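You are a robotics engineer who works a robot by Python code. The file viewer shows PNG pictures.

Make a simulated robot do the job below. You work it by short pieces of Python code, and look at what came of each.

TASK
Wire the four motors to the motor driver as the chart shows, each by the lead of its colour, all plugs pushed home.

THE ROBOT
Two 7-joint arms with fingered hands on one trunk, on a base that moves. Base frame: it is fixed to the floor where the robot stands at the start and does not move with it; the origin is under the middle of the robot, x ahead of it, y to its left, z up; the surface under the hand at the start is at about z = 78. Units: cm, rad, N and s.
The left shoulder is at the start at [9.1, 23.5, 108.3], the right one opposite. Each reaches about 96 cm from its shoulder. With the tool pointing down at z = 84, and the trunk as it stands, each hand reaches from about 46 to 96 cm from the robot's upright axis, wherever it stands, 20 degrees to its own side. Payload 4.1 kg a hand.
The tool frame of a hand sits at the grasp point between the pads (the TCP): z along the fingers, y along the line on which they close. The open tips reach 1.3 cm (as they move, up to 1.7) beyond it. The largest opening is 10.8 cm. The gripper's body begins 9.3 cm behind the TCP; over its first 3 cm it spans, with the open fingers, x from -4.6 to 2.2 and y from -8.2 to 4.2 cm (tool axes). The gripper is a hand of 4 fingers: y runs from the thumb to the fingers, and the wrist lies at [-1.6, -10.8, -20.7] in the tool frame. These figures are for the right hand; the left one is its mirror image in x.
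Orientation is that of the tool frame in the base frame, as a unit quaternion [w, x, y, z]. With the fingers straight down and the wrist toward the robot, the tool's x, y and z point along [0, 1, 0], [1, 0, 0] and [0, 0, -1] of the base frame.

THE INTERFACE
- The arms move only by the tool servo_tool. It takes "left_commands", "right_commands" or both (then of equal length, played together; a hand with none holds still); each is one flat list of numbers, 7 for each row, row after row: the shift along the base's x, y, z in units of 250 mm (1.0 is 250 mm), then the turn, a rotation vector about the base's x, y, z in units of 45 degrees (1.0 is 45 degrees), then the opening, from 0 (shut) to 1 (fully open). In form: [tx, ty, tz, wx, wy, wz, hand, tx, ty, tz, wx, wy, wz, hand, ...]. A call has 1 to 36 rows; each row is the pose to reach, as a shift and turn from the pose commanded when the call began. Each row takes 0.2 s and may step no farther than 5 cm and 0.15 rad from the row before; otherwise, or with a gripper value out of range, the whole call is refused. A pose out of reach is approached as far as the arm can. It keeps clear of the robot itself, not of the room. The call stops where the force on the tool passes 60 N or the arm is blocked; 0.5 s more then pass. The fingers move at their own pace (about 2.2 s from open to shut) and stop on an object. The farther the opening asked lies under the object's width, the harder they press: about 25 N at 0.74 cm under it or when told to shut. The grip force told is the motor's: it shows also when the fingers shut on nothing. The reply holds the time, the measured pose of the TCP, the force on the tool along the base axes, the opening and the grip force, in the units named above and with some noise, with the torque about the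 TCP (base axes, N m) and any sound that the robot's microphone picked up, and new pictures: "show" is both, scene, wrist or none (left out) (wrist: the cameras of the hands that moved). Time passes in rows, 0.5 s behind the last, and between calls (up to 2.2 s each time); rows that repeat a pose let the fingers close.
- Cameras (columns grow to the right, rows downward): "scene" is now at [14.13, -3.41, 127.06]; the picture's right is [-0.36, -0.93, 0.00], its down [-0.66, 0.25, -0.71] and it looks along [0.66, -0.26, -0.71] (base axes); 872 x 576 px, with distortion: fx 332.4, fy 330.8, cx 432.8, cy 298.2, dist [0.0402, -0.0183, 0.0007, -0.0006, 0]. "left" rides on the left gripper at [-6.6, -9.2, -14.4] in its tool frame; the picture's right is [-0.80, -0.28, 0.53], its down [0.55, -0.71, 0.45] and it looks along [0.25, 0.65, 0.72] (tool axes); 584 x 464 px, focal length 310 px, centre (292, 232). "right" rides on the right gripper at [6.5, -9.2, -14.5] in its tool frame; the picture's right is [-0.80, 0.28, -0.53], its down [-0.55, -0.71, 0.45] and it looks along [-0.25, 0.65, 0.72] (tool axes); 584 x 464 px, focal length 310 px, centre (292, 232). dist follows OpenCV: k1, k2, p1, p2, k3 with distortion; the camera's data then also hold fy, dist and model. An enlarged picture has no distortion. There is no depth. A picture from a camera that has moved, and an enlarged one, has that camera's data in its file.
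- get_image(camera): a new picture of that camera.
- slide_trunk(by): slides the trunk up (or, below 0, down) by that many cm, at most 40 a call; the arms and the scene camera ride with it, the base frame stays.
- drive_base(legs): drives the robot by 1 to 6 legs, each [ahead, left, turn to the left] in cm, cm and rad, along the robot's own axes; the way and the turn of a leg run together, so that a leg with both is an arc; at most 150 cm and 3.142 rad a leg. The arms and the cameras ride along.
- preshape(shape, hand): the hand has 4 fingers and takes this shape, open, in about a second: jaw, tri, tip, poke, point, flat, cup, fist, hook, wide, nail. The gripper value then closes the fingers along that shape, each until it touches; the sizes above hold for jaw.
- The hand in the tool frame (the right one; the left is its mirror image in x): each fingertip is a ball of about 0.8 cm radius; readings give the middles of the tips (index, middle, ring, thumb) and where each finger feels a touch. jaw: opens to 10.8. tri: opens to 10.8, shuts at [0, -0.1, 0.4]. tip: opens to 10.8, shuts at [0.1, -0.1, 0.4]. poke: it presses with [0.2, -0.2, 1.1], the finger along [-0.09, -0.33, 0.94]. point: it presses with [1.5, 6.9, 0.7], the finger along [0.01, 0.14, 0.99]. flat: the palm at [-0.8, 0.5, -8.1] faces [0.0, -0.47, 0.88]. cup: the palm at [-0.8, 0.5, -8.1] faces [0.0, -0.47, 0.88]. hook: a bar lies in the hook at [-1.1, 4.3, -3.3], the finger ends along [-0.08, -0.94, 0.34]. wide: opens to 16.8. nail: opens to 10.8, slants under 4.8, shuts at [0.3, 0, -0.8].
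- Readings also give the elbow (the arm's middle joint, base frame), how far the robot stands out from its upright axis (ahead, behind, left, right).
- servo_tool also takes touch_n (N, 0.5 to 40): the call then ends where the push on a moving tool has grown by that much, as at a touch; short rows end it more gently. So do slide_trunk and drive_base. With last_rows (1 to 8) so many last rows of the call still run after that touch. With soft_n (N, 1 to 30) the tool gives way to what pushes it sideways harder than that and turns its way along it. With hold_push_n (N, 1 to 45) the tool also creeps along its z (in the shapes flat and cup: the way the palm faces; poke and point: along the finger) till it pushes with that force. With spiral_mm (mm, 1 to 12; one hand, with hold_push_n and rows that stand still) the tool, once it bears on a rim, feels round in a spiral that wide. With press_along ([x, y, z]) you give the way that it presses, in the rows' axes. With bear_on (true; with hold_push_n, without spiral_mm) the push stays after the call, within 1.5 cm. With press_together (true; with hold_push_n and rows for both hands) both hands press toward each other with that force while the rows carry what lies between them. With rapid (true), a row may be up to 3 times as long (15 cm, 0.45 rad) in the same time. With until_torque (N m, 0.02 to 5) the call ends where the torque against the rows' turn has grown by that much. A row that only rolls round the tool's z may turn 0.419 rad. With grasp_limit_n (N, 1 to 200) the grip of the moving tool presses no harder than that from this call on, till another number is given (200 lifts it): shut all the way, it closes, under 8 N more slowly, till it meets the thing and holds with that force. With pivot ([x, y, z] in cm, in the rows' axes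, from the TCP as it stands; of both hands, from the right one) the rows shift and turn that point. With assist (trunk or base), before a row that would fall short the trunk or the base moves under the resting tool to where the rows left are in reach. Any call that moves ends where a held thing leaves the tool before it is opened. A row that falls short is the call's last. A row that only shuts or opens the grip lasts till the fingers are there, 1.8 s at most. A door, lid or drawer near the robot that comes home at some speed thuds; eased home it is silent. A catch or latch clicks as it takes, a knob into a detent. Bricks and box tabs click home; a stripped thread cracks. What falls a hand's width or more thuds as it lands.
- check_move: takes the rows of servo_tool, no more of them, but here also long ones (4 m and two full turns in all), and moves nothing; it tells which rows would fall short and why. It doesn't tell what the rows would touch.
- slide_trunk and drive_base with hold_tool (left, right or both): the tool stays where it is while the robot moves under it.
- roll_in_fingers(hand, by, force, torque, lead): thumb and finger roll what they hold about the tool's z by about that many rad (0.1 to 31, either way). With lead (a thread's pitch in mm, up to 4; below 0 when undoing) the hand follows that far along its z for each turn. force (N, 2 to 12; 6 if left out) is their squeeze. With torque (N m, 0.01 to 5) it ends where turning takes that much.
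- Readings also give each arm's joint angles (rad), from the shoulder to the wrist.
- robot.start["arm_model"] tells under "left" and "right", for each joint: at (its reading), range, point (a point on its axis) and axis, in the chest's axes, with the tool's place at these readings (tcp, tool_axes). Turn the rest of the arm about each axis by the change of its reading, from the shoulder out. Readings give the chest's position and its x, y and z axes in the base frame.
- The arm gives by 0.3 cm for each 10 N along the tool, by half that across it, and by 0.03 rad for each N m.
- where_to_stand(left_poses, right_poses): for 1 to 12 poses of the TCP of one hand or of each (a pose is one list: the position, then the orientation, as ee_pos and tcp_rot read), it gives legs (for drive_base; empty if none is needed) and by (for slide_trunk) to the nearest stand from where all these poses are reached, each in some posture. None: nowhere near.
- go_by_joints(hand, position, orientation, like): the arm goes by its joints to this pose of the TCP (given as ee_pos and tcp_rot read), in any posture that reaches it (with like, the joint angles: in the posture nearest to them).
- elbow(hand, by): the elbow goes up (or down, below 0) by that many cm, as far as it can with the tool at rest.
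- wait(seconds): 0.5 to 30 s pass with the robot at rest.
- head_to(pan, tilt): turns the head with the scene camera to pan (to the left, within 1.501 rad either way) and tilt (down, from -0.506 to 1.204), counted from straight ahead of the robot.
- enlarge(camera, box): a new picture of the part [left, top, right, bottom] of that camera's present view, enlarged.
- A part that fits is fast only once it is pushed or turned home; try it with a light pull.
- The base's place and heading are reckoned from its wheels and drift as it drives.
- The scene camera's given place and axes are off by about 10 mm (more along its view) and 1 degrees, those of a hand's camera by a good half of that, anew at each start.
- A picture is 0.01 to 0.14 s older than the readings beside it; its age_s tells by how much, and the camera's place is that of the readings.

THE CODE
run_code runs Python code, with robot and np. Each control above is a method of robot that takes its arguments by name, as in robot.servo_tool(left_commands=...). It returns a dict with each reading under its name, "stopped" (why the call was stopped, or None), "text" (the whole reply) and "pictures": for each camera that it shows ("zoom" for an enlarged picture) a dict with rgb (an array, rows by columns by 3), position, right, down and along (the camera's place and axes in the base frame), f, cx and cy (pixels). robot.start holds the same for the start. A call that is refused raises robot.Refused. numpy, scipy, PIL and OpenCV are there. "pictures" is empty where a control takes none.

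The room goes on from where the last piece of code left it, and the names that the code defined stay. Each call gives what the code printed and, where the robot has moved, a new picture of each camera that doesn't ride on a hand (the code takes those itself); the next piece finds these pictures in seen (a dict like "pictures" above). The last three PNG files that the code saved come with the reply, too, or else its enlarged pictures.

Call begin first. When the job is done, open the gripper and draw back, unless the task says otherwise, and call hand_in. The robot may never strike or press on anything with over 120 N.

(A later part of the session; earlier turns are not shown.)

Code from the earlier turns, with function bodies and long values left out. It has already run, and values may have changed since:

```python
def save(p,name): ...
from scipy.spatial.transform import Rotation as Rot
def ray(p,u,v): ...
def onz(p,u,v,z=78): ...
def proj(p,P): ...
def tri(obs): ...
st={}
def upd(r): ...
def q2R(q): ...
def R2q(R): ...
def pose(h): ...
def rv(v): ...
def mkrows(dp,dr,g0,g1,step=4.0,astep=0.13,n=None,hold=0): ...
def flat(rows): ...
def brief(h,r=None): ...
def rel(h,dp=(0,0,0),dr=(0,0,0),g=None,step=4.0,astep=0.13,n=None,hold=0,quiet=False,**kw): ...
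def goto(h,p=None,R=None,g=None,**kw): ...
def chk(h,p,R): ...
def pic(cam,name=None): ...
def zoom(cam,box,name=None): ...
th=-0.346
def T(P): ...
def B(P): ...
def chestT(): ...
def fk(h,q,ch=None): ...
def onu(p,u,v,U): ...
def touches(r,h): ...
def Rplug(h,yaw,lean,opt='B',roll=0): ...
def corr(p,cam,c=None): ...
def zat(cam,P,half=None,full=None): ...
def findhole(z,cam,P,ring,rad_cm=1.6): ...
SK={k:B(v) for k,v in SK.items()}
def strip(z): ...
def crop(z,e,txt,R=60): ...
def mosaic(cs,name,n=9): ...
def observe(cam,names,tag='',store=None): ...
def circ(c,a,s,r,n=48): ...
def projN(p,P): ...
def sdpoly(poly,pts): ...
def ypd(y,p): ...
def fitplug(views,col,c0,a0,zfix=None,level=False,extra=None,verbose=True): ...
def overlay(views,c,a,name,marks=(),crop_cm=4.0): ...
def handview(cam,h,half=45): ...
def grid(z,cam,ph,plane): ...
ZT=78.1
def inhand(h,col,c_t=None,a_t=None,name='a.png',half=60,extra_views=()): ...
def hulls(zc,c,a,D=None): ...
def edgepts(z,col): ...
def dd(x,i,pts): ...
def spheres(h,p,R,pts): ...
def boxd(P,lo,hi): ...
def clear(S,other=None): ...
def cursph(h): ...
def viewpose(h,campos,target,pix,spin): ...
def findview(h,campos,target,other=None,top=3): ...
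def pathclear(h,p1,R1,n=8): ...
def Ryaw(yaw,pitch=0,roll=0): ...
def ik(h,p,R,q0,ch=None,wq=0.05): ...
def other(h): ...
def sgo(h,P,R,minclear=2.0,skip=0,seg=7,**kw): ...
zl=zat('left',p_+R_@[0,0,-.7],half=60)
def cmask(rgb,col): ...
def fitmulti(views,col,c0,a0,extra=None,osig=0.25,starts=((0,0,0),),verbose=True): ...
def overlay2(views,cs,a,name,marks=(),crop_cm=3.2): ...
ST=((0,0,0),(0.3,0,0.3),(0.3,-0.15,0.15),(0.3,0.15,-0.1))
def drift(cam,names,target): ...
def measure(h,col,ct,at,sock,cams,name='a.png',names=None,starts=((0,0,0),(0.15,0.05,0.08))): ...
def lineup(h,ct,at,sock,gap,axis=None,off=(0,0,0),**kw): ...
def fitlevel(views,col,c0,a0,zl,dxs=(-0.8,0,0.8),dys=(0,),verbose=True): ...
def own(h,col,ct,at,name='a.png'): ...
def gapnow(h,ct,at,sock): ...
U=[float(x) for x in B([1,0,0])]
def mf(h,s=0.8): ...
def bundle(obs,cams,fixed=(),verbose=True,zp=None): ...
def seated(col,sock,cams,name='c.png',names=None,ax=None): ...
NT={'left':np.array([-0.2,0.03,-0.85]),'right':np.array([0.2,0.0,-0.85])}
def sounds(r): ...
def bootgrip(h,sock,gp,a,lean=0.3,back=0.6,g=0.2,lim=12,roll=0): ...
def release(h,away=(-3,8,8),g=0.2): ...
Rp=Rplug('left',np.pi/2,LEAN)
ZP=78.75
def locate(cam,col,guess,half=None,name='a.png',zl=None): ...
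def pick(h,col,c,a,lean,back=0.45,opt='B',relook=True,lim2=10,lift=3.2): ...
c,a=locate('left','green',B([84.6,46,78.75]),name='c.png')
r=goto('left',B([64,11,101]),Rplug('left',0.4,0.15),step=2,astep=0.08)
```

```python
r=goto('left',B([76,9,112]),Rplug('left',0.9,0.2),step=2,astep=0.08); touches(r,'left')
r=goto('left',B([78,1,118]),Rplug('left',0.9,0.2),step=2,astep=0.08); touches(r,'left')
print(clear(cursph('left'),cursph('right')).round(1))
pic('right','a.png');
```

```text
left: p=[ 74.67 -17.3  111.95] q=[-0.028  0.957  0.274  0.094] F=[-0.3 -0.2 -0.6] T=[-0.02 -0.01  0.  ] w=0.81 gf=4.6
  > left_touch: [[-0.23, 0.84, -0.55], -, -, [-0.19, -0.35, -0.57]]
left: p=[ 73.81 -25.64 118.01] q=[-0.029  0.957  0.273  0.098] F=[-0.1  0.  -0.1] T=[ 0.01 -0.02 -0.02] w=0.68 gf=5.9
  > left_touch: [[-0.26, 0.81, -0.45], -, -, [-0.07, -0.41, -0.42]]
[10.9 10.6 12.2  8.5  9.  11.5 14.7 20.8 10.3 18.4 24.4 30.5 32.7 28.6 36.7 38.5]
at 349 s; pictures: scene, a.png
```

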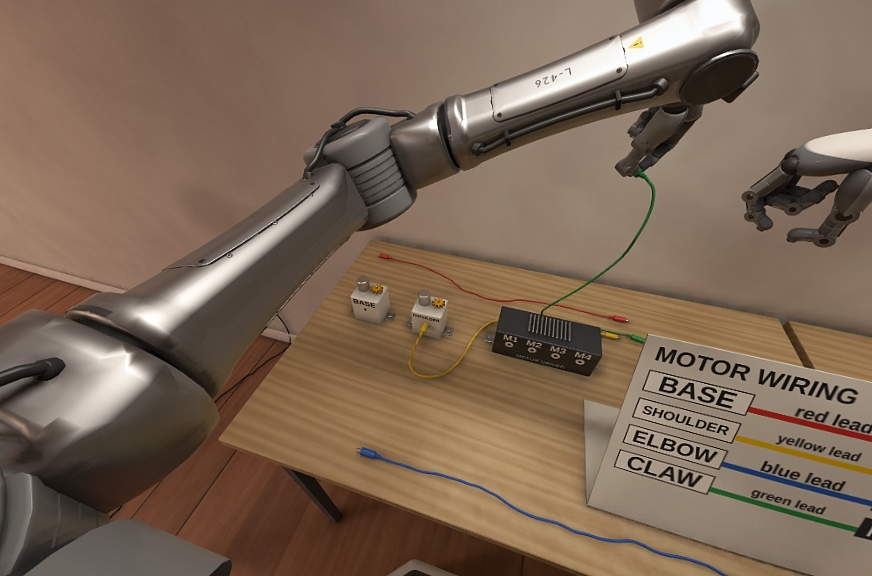

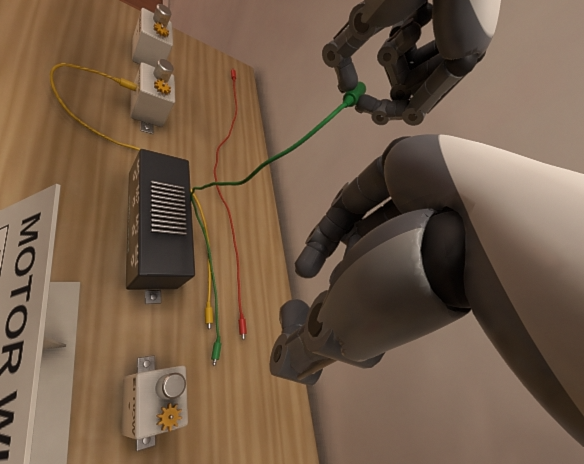

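```python
sgo('right',B([66,-32,118]),Ryaw(1.0,0.0,-0.1)); print(T(pose('right')[0]))
sgo('left',B([76,-8,128]),Rplug('left',0.7,0.2),step=2,astep=0.08); brief('left'); print(st.get('left_touch'))
pic('right','a.png')
sgo('left',B([68,-8,126]),Rplug('left',0.5,0.2),step=2,astep=0.08); brief('left')
pic('right','b.png');
```

```text
[ 65.941 -32.003 118.06 ]
left: p=[ 68.74 -33.38 127.91] q=[-0.016  0.979  0.176  0.1  ] F=[0.2 1.1 0.6] T=[-0.01 -0.03  0.01] w=0.67 gf=5.4
[[-0.15, 0.74, -0.48], None, None, [-0.03, -0.43, -0.45]]
left: p=[ 61.2  -30.67 125.91] q=[-0.009  0.992  0.076  0.103] F=[-0.5  1.  -0.3] T=[ 0.02  0.   -0.02] w=0.76 gf=5.3
at 364 s; pictures: scene, a.png, b.png
```

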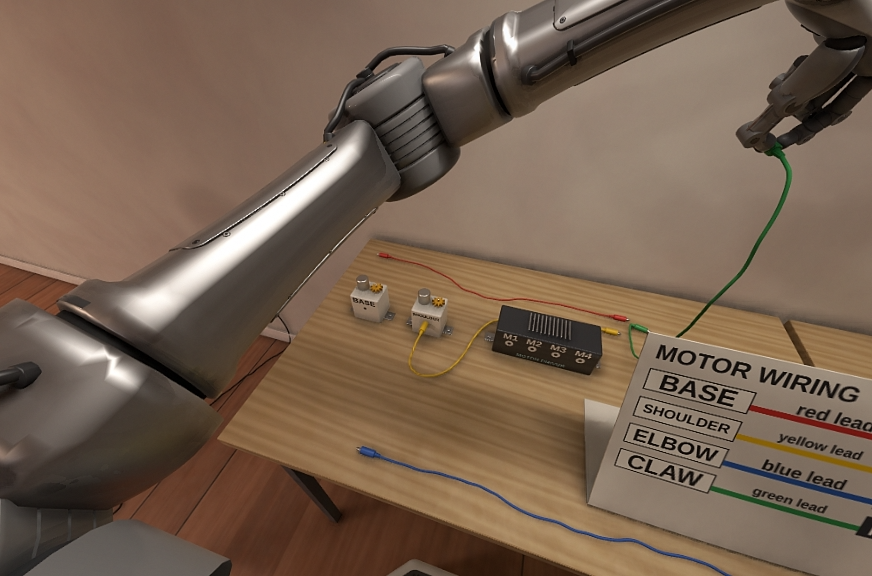

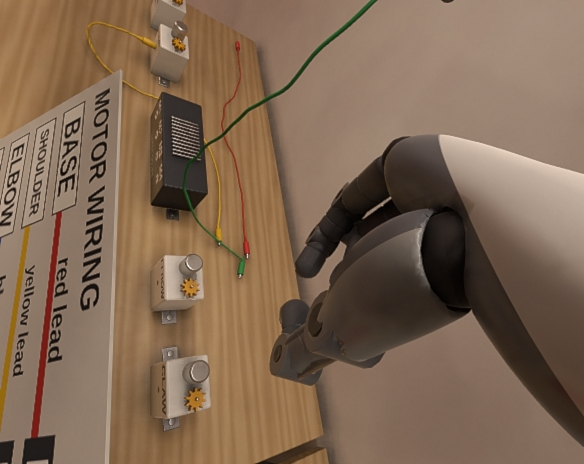

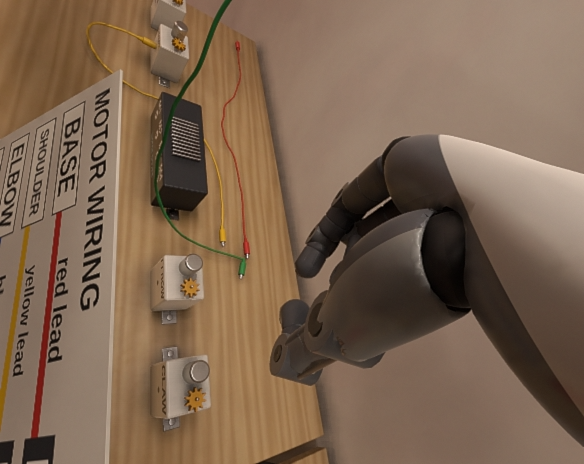

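```python
sgo('left',B([67,6,113]),Rplug('left',0.3,0.15),step=2,astep=0.08)
sgo('left',B([64,9,99]),Rplug('left',0.1,0.1),step=2,astep=0.08)
zoom('scene',[340,170,720,420],'a.png')
sgo('left',B([61,8,86]),Rplug('left',0.0,0.05),step=1.5,astep=0.08,touch_n=4); brief('left'); print(st.get('left_touch'))
pic('right','b.png'); print(clear(cursph('left'),cursph('right')).round(1))
```

```text
left: p=[ 60.08 -13.07  85.9 ] q=[ 0.004  0.984 -0.177  0.022] F=[ 0.1  0.  -0.6] T=[ 0.    0.02 -0.02] w=0.63 gf=6.1
[[-0.08, 0.69, -0.4], None, None, [-0.01, -0.41, -0.34]]
[ 5.1  5.7  5.6  3.3  5.4  8.3 13.1 19.6 16.2 14.1 14.9 16.5 17.  13.4 22.5 31.1]
at 386 s; pictures: scene, a.png, b.png
```

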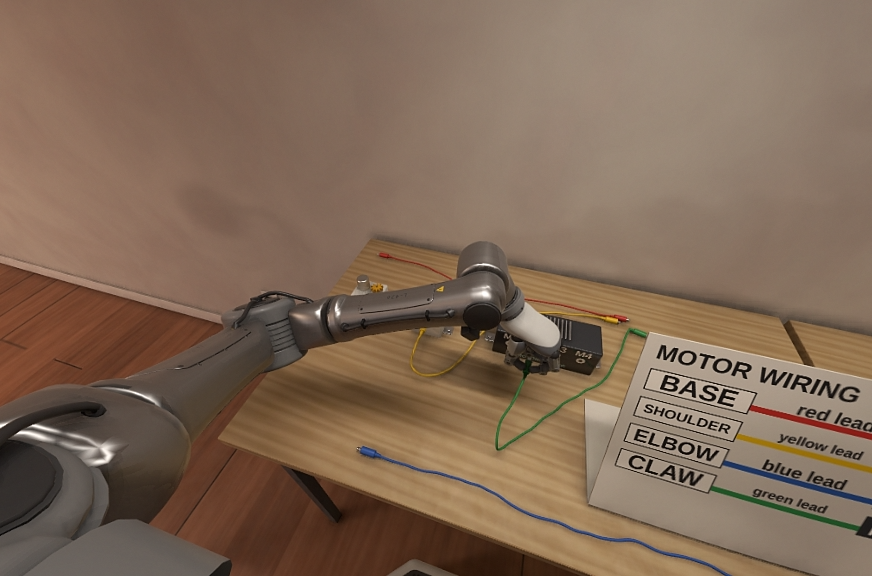

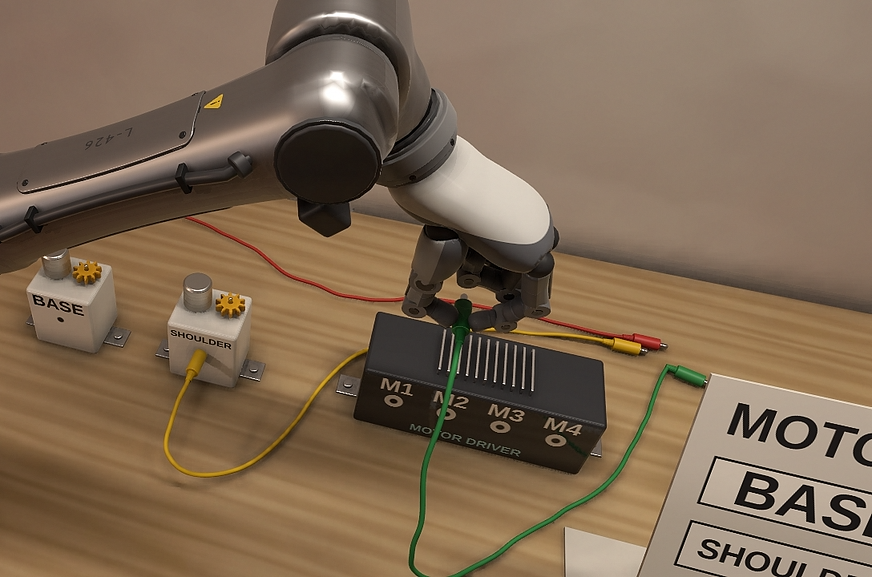

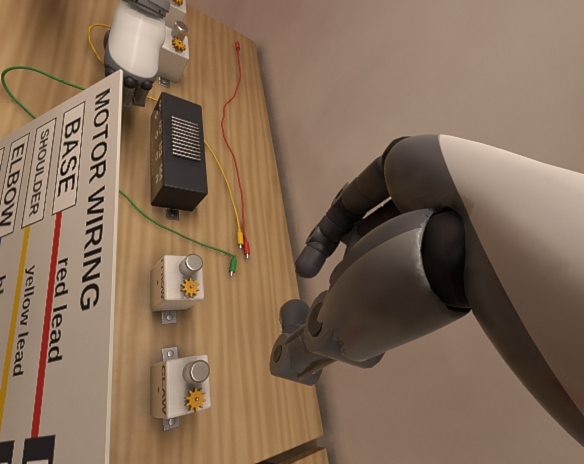

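```python
goto('left',B([62,7,83]),Rplug('left',0,0.03),step=1,quiet=True,hold=2)
ct,at=measure('left','green',np.array([0.2,0.1,-0.4]),np.array([np.cos(.3),0,np.sin(.3)]),'M2',['scene'],names=['BASE','M1','M3','M4'],starts=ST+((0,0,-0.2),))
```

```text
scene  ['M1', 'M4']
plug [62.248  6.911 83.2  ] yaw -0.063 pitch -0.036 score [102.  89.] offs [ 0.22 -0.06]
drift [[0.0, 0.0, 0.0], [-0.01, 0.01, -0.01]] resid [[0.05, -0.02, 0.04], [-0.05, 0.03, -0.04]]
in tool [0.59  0.356 0.011] [0.995 0.072 0.066]  tip-socket [-4.138 -0.176  0.475] axis [ 0.997 -0.063 -0.036]
at 387 s; pictures: scene, a.png
```

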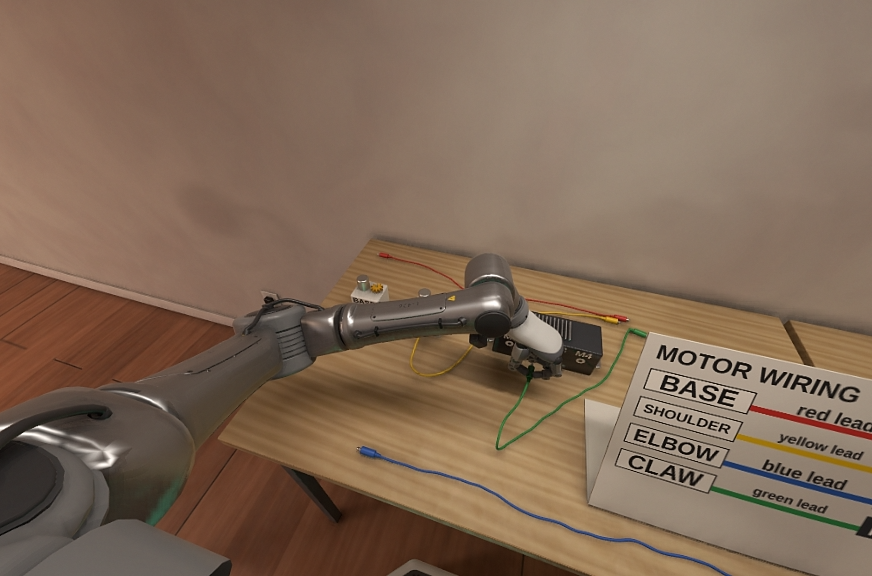

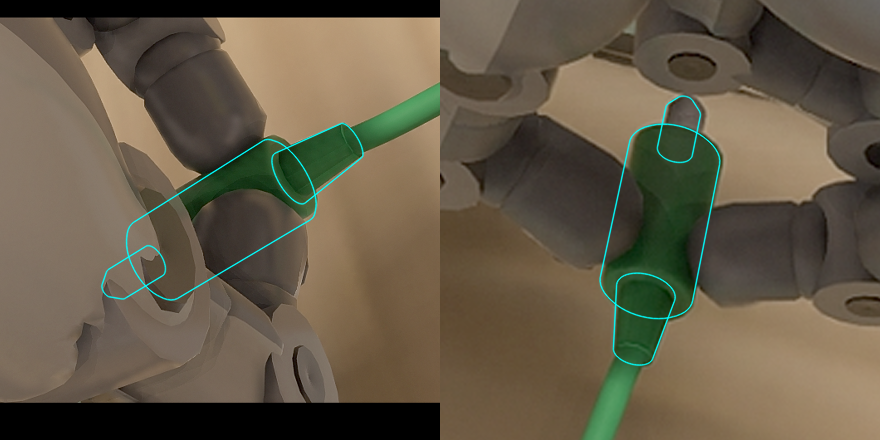

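```python
def setdown(h,col,ct,at,name='c.png',up=7):
    r=rel(h,[0,0,-(pose(h)[0][2]-79.6)],step=1,touch_n=3,quiet=True)
    r=rel(h,[0,0,-1.6],step=0.3,touch_n=2.5,quiet=True); print(T(pose(h)[0]),r['stopped'] is not None)
    p_,R_=pose(h); g=p_+R_@ct; g[2]=ZP
    r=rel(h,g=0.2,n=6,quiet=True)
    r=rel(h,[0,0,up],step=1,quiet=True,hold=3)
    return locate(h,col,g,name=name,half=90)
c,a=setdown('left','green',ct,at)
```

```text
[62.221  6.89  78.36 ] True
plug [61.989  6.979 78.75 ] yaw -0.801 pitch -0.000 score [198.] offs []
at 395 s; pictures: scene, c.png
```

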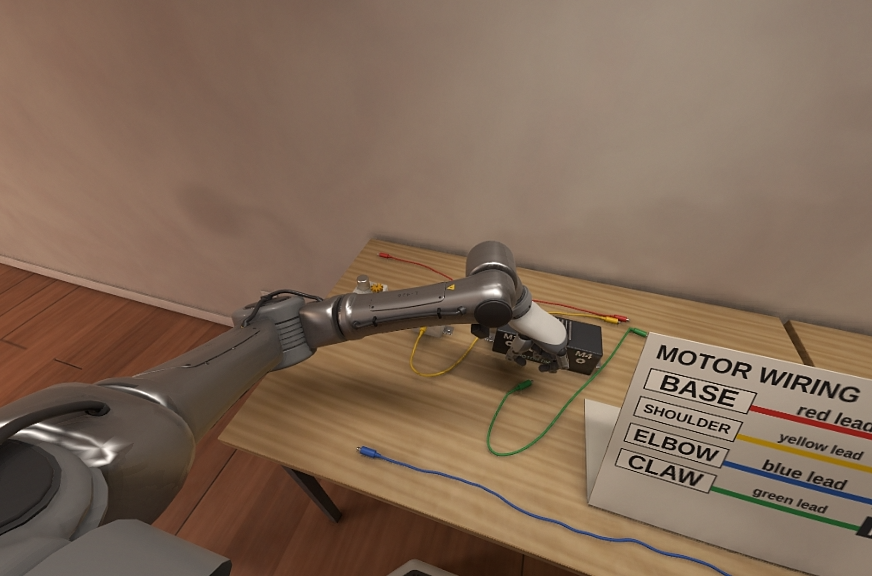

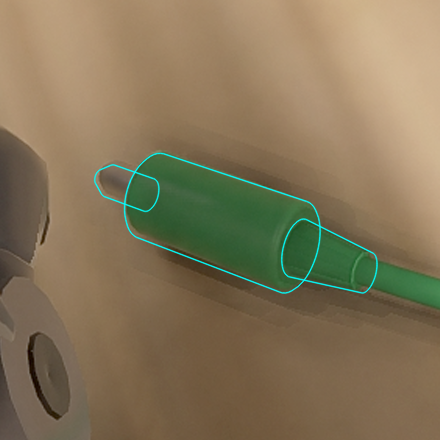

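```python
def precheck(h,c,a,lean,opt='B'):
    Rp=Rplug(h,np.arctan2(a[1],a[0])-th,lean,opt); P=c-0.45*a-Rp@NT[h]; P[2]=ZT+0.2
    t=chk(h,P,Rp).split('\n')[0]; q,e,m,pts=ik(h,P,Rp,st[h+'_joint angles']); cl=clear(spheres(h,P,Rp,pts),cursph(other(h)))
    print(t,'margin',round(m,2),cl.round(1)); return 'every row' in t
if precheck('left',c,a,0.38): pick('left','green',c,a,0.38,back=0.4)
```

```text
every row is in reach margin 0.79 [-0.9  0.5  0.5  2.1  3.8  1.8  3.8  9.7  4.9  5.6  9.  13.3 14.2 11.7 21.3 30.6]
plug [61.949  7.018 78.75 ] yaw -0.850 pitch -0.000 score [128.] offs []
left: p=[ 60.67 -14.39  78.63] q=[ 0.104  0.813 -0.552  0.155] F=[ 0.4  0.1 -0.3] T=[ 0.   -0.02  0.02] w=2.35 gf=0.0
  > left_touch: [[-0.5, 1.69, 0.05], -, -, -]
[61.985  6.954 78.31 ] [62.038  6.962 78.65 ]
left: p=[ 60.72 -14.5   78.31] q=[ 0.108  0.809 -0.556  0.157] F=[ 0.4 -0.9  2.5] T=[-0.03  0.    0.01] w=0.83 gf=4.9
  > left_touch: [[-0.35, 0.71, -0.61], -, -, [-0.19, -0.46, -0.57]]
left: p=[ 60.69 -14.39  81.23] q=[ 0.108  0.809 -0.556  0.157] F=[ 0.  -0.6 -0.1] T=[-0.01 -0.04  0.02] w=0.69 gf=2.9
  > left_touch: [[-0.16, 0.69, -0.54], -, -, [-0.23, -0.49, -0.6]]
left: p=[ 60.69 -14.39  81.23] q=[ 0.108  0.809 -0.556  0.157] F=[-0.2  0.3 -1.1] T=[ 0.04 -0.02  0.02] w=0.77 gf=4.4
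  > left_touch: [[-0.32, 0.69, -0.58], -, -, [0.01, -0.49, -0.51]]
at 407 s; pictures: scene, a.png, b.png
```

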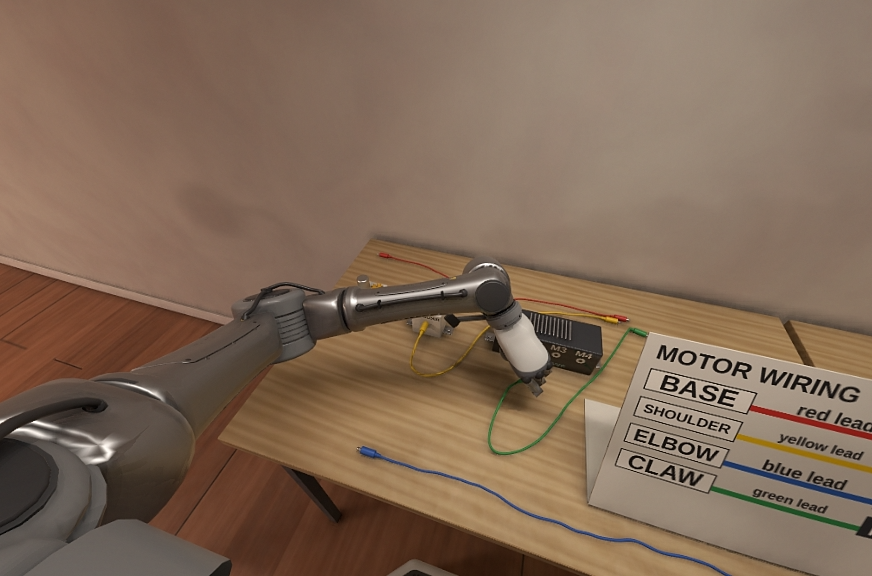

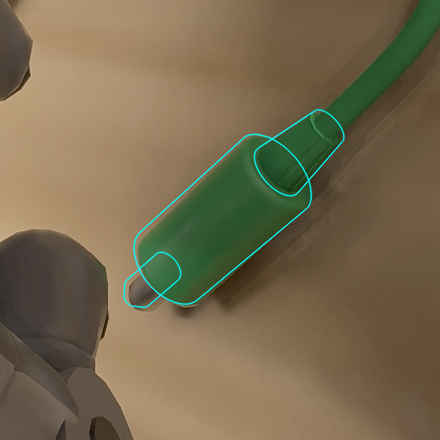

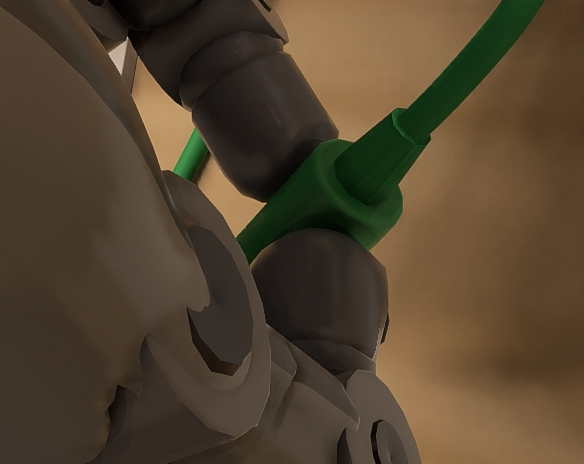

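```python
goto('left',B([62,7,82.5]),Rplug('left',0,0.1),step=1,astep=0.08,quiet=True,hold=2); print(st['left_touch'])
ct,at=measure('left','green',np.array([0.2,0.1,-0.25]),np.array([np.cos(.36),0,np.sin(.36)]),'M2',['scene'],names=['BASE','M1','M3','M4'],starts=ST[:1]+((0.2,0,0.15),))
def ownfix(h,col,ct,at,name='b.png'):
    """own view, with y from the finger contacts and the axis' y part kept"""
    tc=st[h+'_touch']; y=0.5*(tc[0][1]+tc[3][1]) if tc and tc[0] and tc[3] else ct[1]
    c0=np.array([ct[0],y+at[1]*0.4,ct[2]])
    return own(h,col,c0,at,name)
ct2,at2=ownfix('left','green',ct,at)
```

```text
[[-0.3, 0.71, -0.58], None, None, [-0.25, -0.49, -0.57]]
scene  ['BASE', 'M4']
plug [62.117  6.704 82.584] yaw -0.024 pitch -0.265 score [89. 87.] offs [-0.   -0.29]
drift [[0.0, 0.0, 0.0], [-0.0, -0.03, 0.0]] resid [[0.11, -0.01, 0.08], [-0.11, 0.01, -0.08]]
in tool [ 0.074  0.059 -0.207] [0.932 0.027 0.362]  tip-socket [-4.459 -0.047 -0.301] axis [ 0.965 -0.023 -0.262]
own view: c [0.187 0.152 0.054] a [0.934 0.047 0.354]
at 413 s; pictures: scene, a.png, b.png
```

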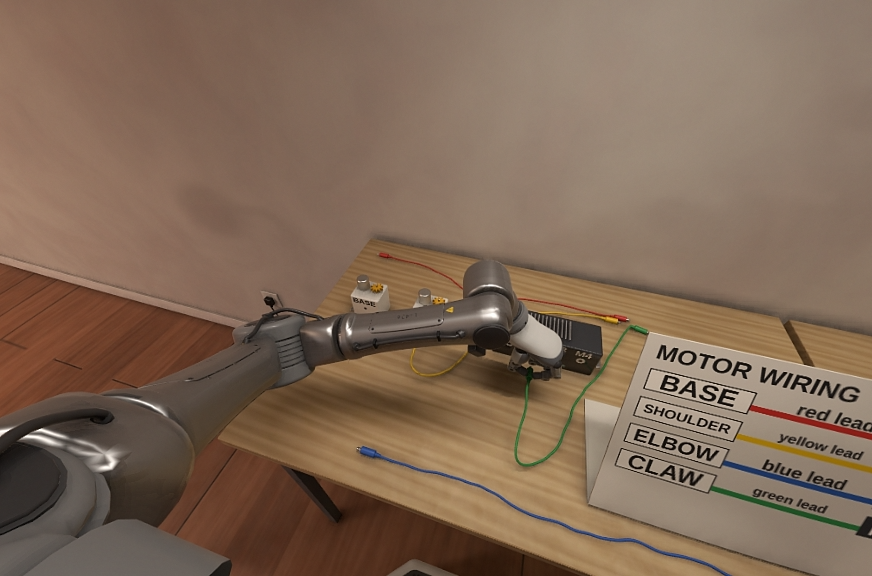

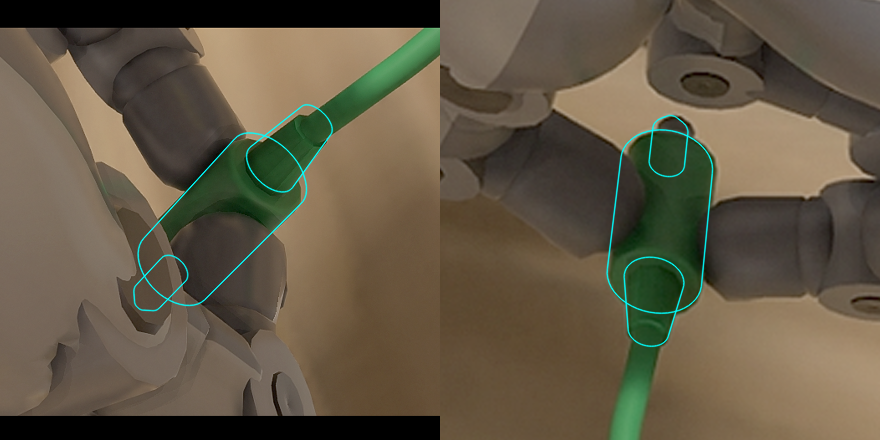

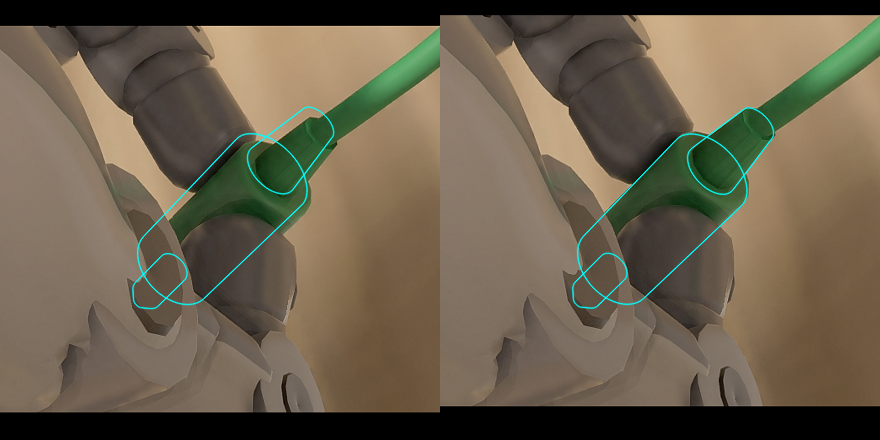

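```python
TC={}
def tcam(h,n=5):
    L=[];Rs=[]
    for i in range(n):
        upd(robot.wait(seconds=0.5)); p_,R_=pose(h); z=pic(h)
        Rm=np.array([z['right'],z['down'],z['along']]).T
        L.append(R_.T@(z['position']-p_)); Rs.append(Rot.from_matrix(R_.T@Rm))
    M=Rot.concatenate(Rs).mean(); print(np.array(L)); print(np.array([(r_*M.inv()).as_rotvec() for r_ in Rs]))
    return np.mean(L,0),M.as_matrix()
TC['left']=tcam('left',4)
for z,ph in ((zl,None),): pass
ct2,at2=ownfix('left','green',ct,at)
```

```text
[[ -6.533  -9.27  -14.549]
 [ -6.533  -9.27  -14.549]
 [ -6.533  -9.27  -14.549]
 [ -6.533  -9.27  -14.549]]
[[ 0.  0. -0.]
 [-0. -0.  0.]
 [ 0.  0.  0.]
 [-0. -0.  0.]]
own view: c [0.221 0.197 0.13 ] a [0.939 0.039 0.342]
at 415 s; pictures: scene, b.png
```

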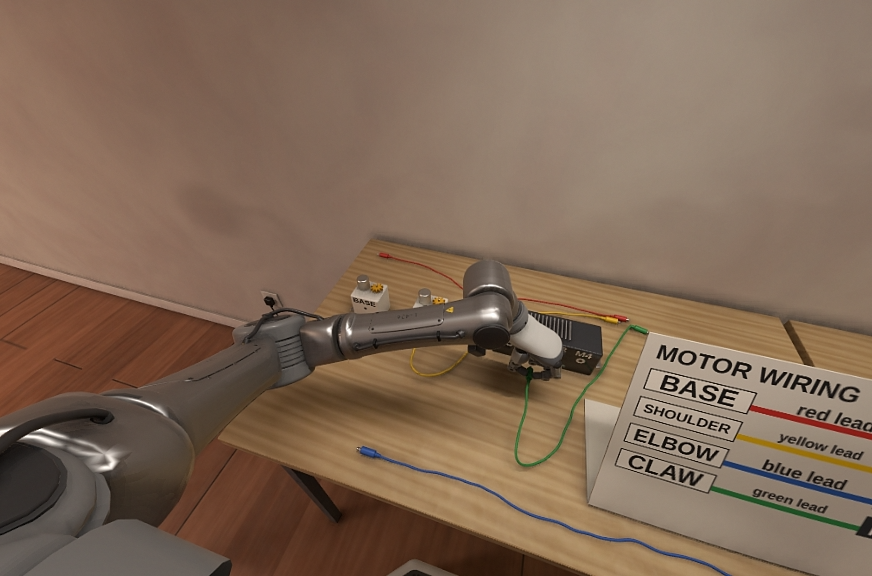

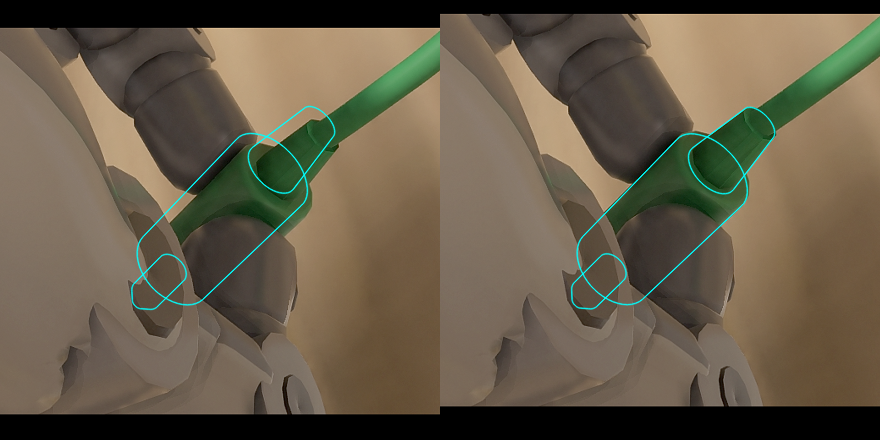

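```python
ct=np.array([0.13,0.1,-0.1]); at=np.array([0.934,0.035,0.355]); at/=np.linalg.norm(at)
def probe(h,col,ct,at,sock,off=(0,0,0),first=True):
    if first: lineup(h,ct,at,sock,2.0,off=off,astep=0.06,quiet=True)
    lineup(h,ct,at,sock,0.45,off=off,quiet=True); gapnow(h,ct,at,sock)
    c1,a1=own(h,col,ct,at,'a.png')
    r=rel(h,B([1.15,0,0]),step=0.1,touch_n=3.5,quiet=True); print('stopped' if r['stopped'] else 'no touch',st.get(h+'_touch')); sounds(r); g=gapnow(h,ct,at,sock)
    r=rel(h,n=6,hold_push_n=5,press_along=U,quiet=True); sounds(r); g=gapnow(h,ct,at,sock); print('mean F',T(st[h+'_mean force']),'grip',st[h+'_grip_force'],st.get(h+'_touch'))
    c2,a2=own(h,col,ct,at,'b.png'); print('slip along',round((c2-c1)@at,2))
    return g[0]+(c2-c1)@at
d=probe('left','green',ct,at,'M2'); print('depth',d)
```

```text
> left_touch: [[-0.28, 0.53, -0.6], -, -, [-0.18, -0.54, -0.61]]
  > left_touch: [[-0.27, 0.59, -0.54], -, -, [-0.32, -0.44, -0.61]]
tip-socket [-0.277 -0.006 -0.248] F [-0.052 -0.444  0.1  ]
own view: c [ 0.056  0.158 -0.391] a [0.932 0.071 0.355]
stopped [[-0.04, 0.58, -0.4], None, None, [0.09, -0.63, -0.22]]
  text: ["stopped in row 10 (left hand): the force on the tool changed by as much as was asked; the commanded pose now lies on the row's line, as far along as the tool got"]
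tip-socket [ 0.32  -0.099 -0.064] F [-0.452  0.369 -0.8  ]
  text: []
tip-socket [0.326 0.143 0.016] F [-4.472  1.789  0.3  ]
mean F [-3.29   1.312 -0.05 ] grip 9.3 [[-0.26, 0.56, -0.4], None, None, [0.07, -0.57, -0.24]]
own view: c [ 0.087  0.186 -0.122] a [0.919 0.071 0.387]
slip along 0.13
depth 0.45176333384145173
at 426 s; pictures: scene, a.png, b.png
```

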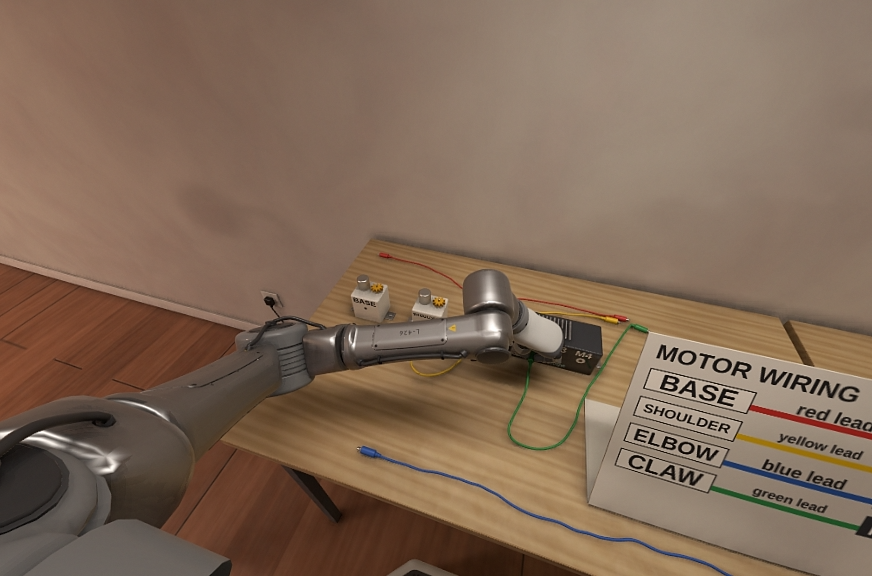

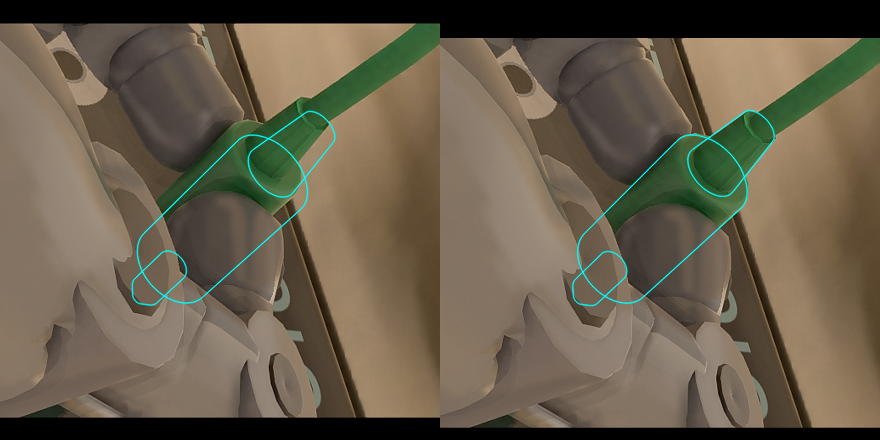

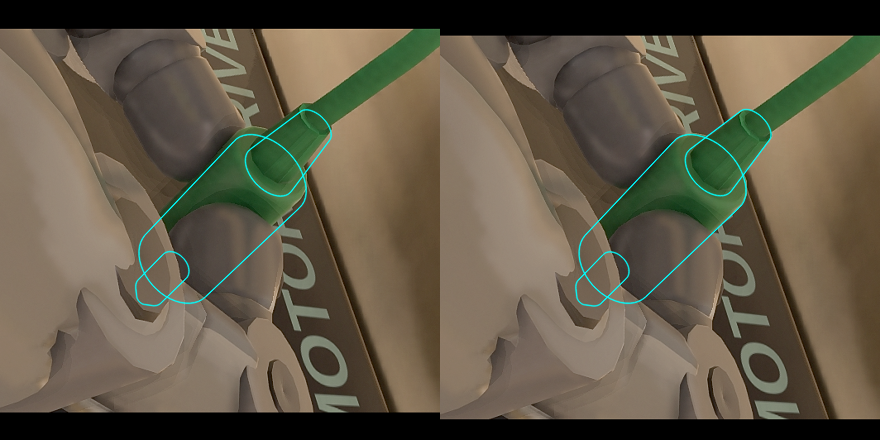

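```python
def ownpic(h,P,half=60):
    z=dict(zat(h,P,half=half)); p_,R_=pose(h)
    if h in TC:
        z['position']=p_+R_@TC[h][0]; z['right'],z['down'],z['along']=(R_@TC[h][1]).T
    return z
TC['left']=(np.array([-6.58,-9.22,-14.45]),TC['left'][1])
def own(h,col,ct,at,name='a.png'):
    p_,R_=pose(h); z=ownpic(h,p_+R_@ct)
    cs,a=fitmulti([(h,z)],col,p_+R_@ct,R_@at,verbose=False,extra=lambda c,a:np.r_[0.5*((R_.T@(c-p_))[1]-ct[1]),1.0*((R_.T@a)[1]-at[1])])
    overlay2([(h,z)],cs,a,name,marks=[p_+R_@ct])
    c2,a2=R_.T@(cs[0]-p_),R_.T@a
    print('own view: c',c2,'a',a2); return c2,a2
own('left','green',ct,at,'a.png')
r=rel('left',n=8,hold_push_n=8,press_along=U,quiet=True); sounds(r); g=gapnow('left',ct,at,'M2'); print('mean F',T(st['left_mean force']),'grip',st['left_grip_force'],st.get('left_touch'))
own('left','green',ct,at,'b.png')
def pulltest(h,n=5,d=0.13,stop=2.0):
    for i in range(n):
        r=rel(h,B([-d,0,0]),n=1,hold=4,quiet=True); F=T(st[h+'_mean force']); print(T(pose(h)[0]),F,st[h+'_grip_force'])
        if F[0]>stop: return True
    return False
print(pulltest('left',6))
```

```text
own view: c [-0.089  0.109  0.079] a [0.921 0.071 0.383]
  text: []
tip-socket [ 0.698 -0.063  0.006] F [-7.223  1.754  0.2  ]
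mean F [-5.996  1.771  0.09 ] grip 9.5 [[-0.19, 0.58, -0.44], None, None, [0.23, -0.55, -0.18]]
own view: c [-0.139  0.106  0.109] a [0.928 0.061 0.367]
[67.176  6.826 82.31 ] [-4.614  1.005 -0.37 ] 10.5
[67.176  6.826 82.32 ] [-2.644  0.641 -0.68 ] 10.2
[67.121  6.892 82.25 ] [-0.56   1.052  0.35 ] 4.5
[66.879  6.826 82.2  ] [1.348 1.655 0.49 ] 10.4
[66.834  6.831 82.2  ] [2.9   1.864 0.34 ] 10.3
True
at 435 s; pictures: scene, a.png, b.png
```

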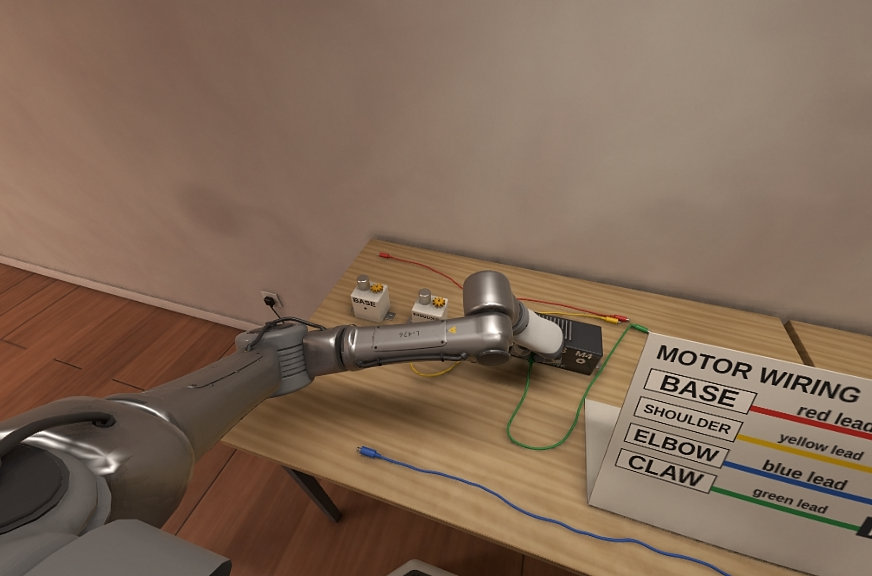

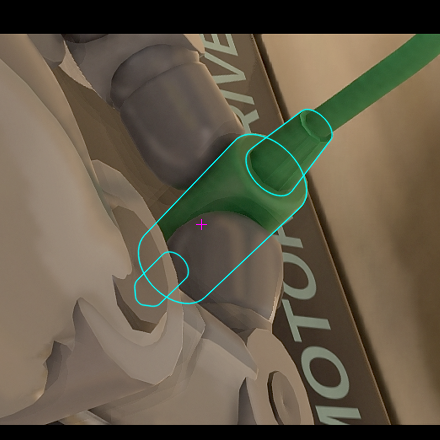

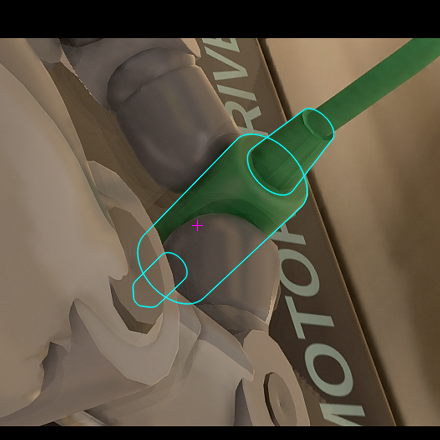

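```python
r=rel('left',n=8,hold_push_n=7,press_along=U,quiet=True); sounds(r)
release('left',away=(-2,12,6))
gp,a=seated('green','M2',['scene'],names=['M1','M3','M4'])
```

```text
text: []
  text: []
left: p=[ 64.05 -15.72  87.23] q=[ 0.026  0.971 -0.152  0.182] F=[-0.2 -0.1  0.3] T=[-0.01 -0.03  0.  ] w=2.22 gf=0.1
  text: []
scene  ['M1', 'M3', 'M4']
plug [67.068  6.696 82.245] yaw 0.032 pitch 0.125 score [98.] offs []
M2 gap [0.47] axis [0.992 0.032 0.124]
at 444 s; pictures: scene, c.png
```

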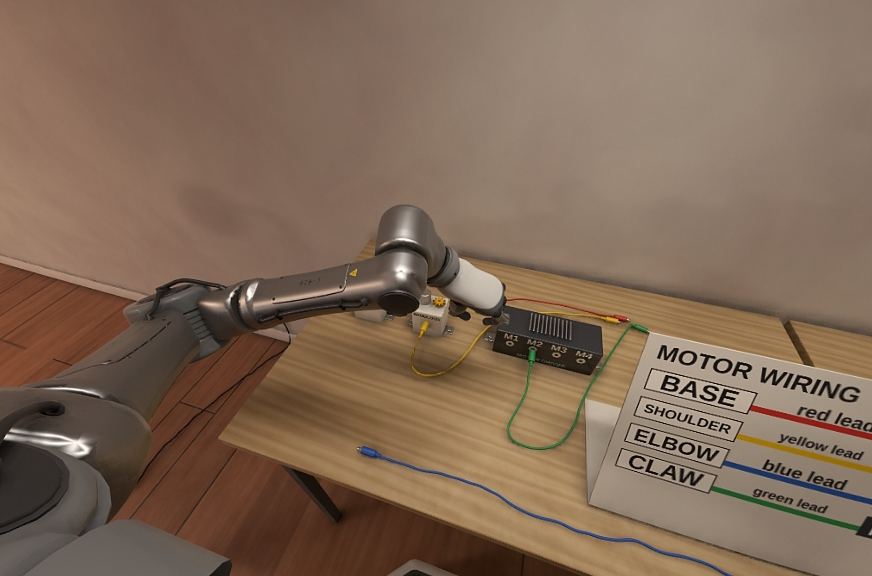

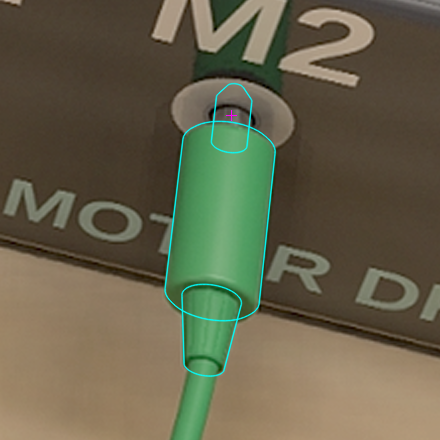

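```python
def pushhome(h,sock,gp,a,lean=0.34,roll=0):
    if not bootgrip(h,sock,gp,a,lean=lean,roll=roll): print('no grip'); return False
    p_,R_=pose(h); tc=st.get(h+'_touch')
    if not(tc and tc[0] and tc[3]): print('not pinched',tc); return False
    C=T(p_+R_@(0.5*(np.array(tc[0])+np.array(tc[3])))-SK[sock]); print('pinch rel socket',C)
    r=rel(h,B([0,np.clip(-C[1],-.3,.3)*0.7,np.clip(-C[2],-.5,.5)*0.7]),n=2,hold=2,quiet=True); p0=T(pose(h)[0]); snap=False
    for F in (8,14,18):
        r=rel(h,n=12,hold_push_n=F,press_along=U,quiet=True); sounds(r); print(F,'moved',T(pose(h)[0])-p0,'F',T(st[h+'_mean force']),st[h+'_gripper_width'],st[h+'_grip_force'],st.get(h+'_touch'))
        if 'snap' in r['text'] or 'click' in r['text']:
            snap=True
            if F<14: continue
            break
        if snap: break
    return snap
ok=pushhome('left','M2',gp,a); print(ok)
if ok:
    release('left',away=(-2,12,6)); gp,a=seated('green','M2',['scene'],names=['M1','M3','M4'])
```

```text
left: p=[ 63.92 -15.79  81.07] q=[ 0.028  0.972 -0.167  0.165] F=[ 0.  -0.1 -0.2] T=[ 0.03  0.02 -0.01] w=2.22 gf=0.2
left: p=[ 64.07 -15.93  81.41] q=[ 0.029  0.97  -0.17   0.169] F=[-1.2  2.3 -0.7] T=[-0.02  0.01  0.08] w=0.2 gf=12.2
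  > left_touch: [[-0.28, 0.32, -0.79], -, -, [0.17, -0.57, -0.92]]
[[-0.3, 0.76, -0.79], [0.89, -0.32, -6.41], [2.7, -0.39, -7.12], [-0.22, -1.02, -0.86]]
pinch rel socket [-3.485  0.11  -0.263]
  text: []
8 moved [ 0.127 -0.029 -0.09 ] F [-7.118  2.908 -0.44 ] 0.23 11.9 [[-0.31, 0.34, -0.86], None, None, [0.21, -0.66, -0.8]]
  text: ['heard: snap']
14 moved [ 0.595 -0.03  -0.09 ] F [-10.528   4.464  -0.26 ] 0.26 12.3 [[-0.33, 0.34, -0.9], None, None, [0.24, -0.7, -0.89]]
True
  text: []
left: p=[ 63.08 -15.85  86.54] q=[ 0.029  0.97  -0.171  0.17 ] F=[-0.1  0.6  0.9] T=[ 0.    0.02 -0.01] w=2.34 gf=0.1
  text: []
scene  ['M1', 'M3', 'M4']
plug [67.559  6.661 82.407] yaw 0.052 pitch 0.049 score [88.] offs []
M2 gap [-0.03] axis [0.997 0.051 0.049]
at 465 s; pictures: scene, c.png
```

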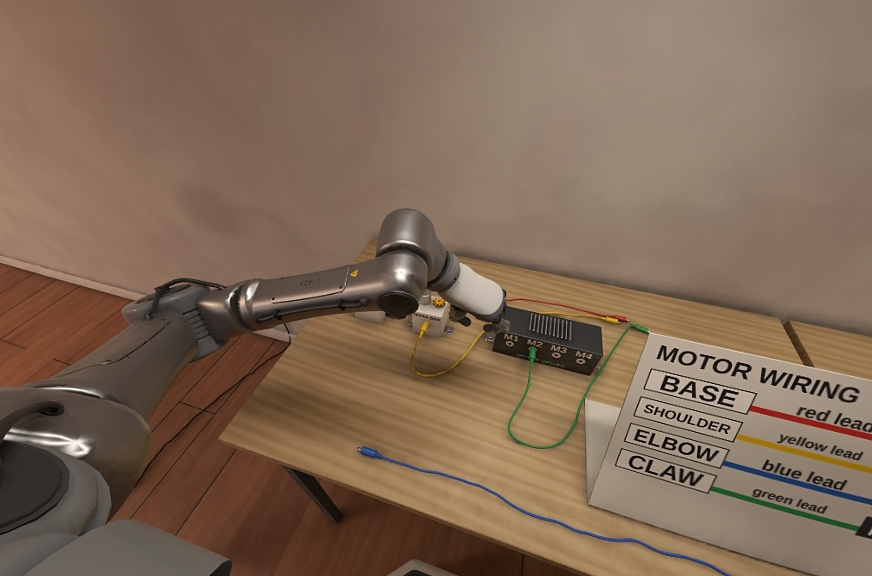

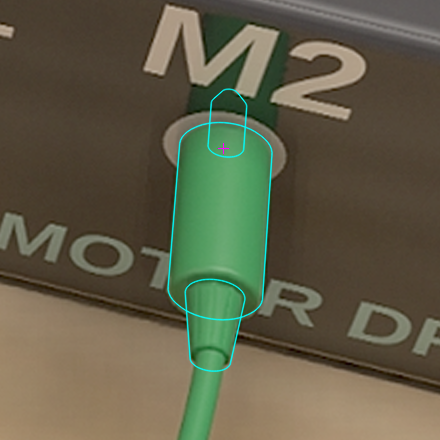

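```python
Rp=Rplug('left',np.pi/2,0.4)
goto('left',B([64,35,102]),Rplug('left',0.6,0.4),g=0.23,quiet=True)
goto('left',B([86,52,97]),Rp,quiet=True)
goto('left',B([92,55,90]),Rp,hold=2,quiet=True)
c,a=locate('left','red',B([92.7,51.8,78.75]),name='c.png')
if c is not None and precheck('left',c,a,0.42): pick('left','red',c,a,0.42,back=0.3)
```

```text
plug [92.826 51.454 78.749] yaw 1.545 pitch -0.000 score [347.] offs []
every row is in reach margin 0.72 [-0.9  0.5  0.5  1.7  2.8  6.8  4.3  9.3  2.9  4.3  5.5  9.4 14.7 16.6 24.6 31.9]
plug [92.687 51.4   78.749] yaw 1.536 pitch -0.000 score [157.] offs []
left: p=[104.77  17.1   78.65] q=[-0.119  0.811  0.547  0.171] F=[-1.5 -0.2  0.5] T=[-0.03 -0.01 -0.01] w=2.51 gf=0.1
  > left_touch: [[-0.47, 1.81, 0.12], -, -, -]
[92.688 51.528 78.33 ] [92.666 51.63  78.65 ]
left: p=[104.65  17.05  78.33] q=[-0.118  0.81   0.548  0.174] F=[-1.5  0.5  2.7] T=[ 0.04 -0.03  0.01] w=0.95 gf=5.5
  > left_touch: [[-0.41, 0.89, -0.5], -, -, [-0.2, -0.45, -0.54]]
left: p=[104.7   17.06  81.3 ] q=[-0.118  0.81   0.547  0.174] F=[-0.4 -1.1  0.2] T=[ 0.02  0.05 -0.03] w=0.83 gf=3.1
  > left_touch: [[-0.26, 0.84, -0.54], -, -, [-0.2, -0.24, -0.63]]
left: p=[104.67  17.07  81.28] q=[-0.118  0.81   0.547  0.174] F=[ 0.7  0.4 -0.3] T=[ 0.    0.01 -0.02] w=0.74 gf=4.3
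  > left_touch: [[-0.29, 0.78, -0.62], -, -, [-0.2, -0.39, -0.73]]
at 483 s; pictures: scene, c.png, a.png, b.png
```

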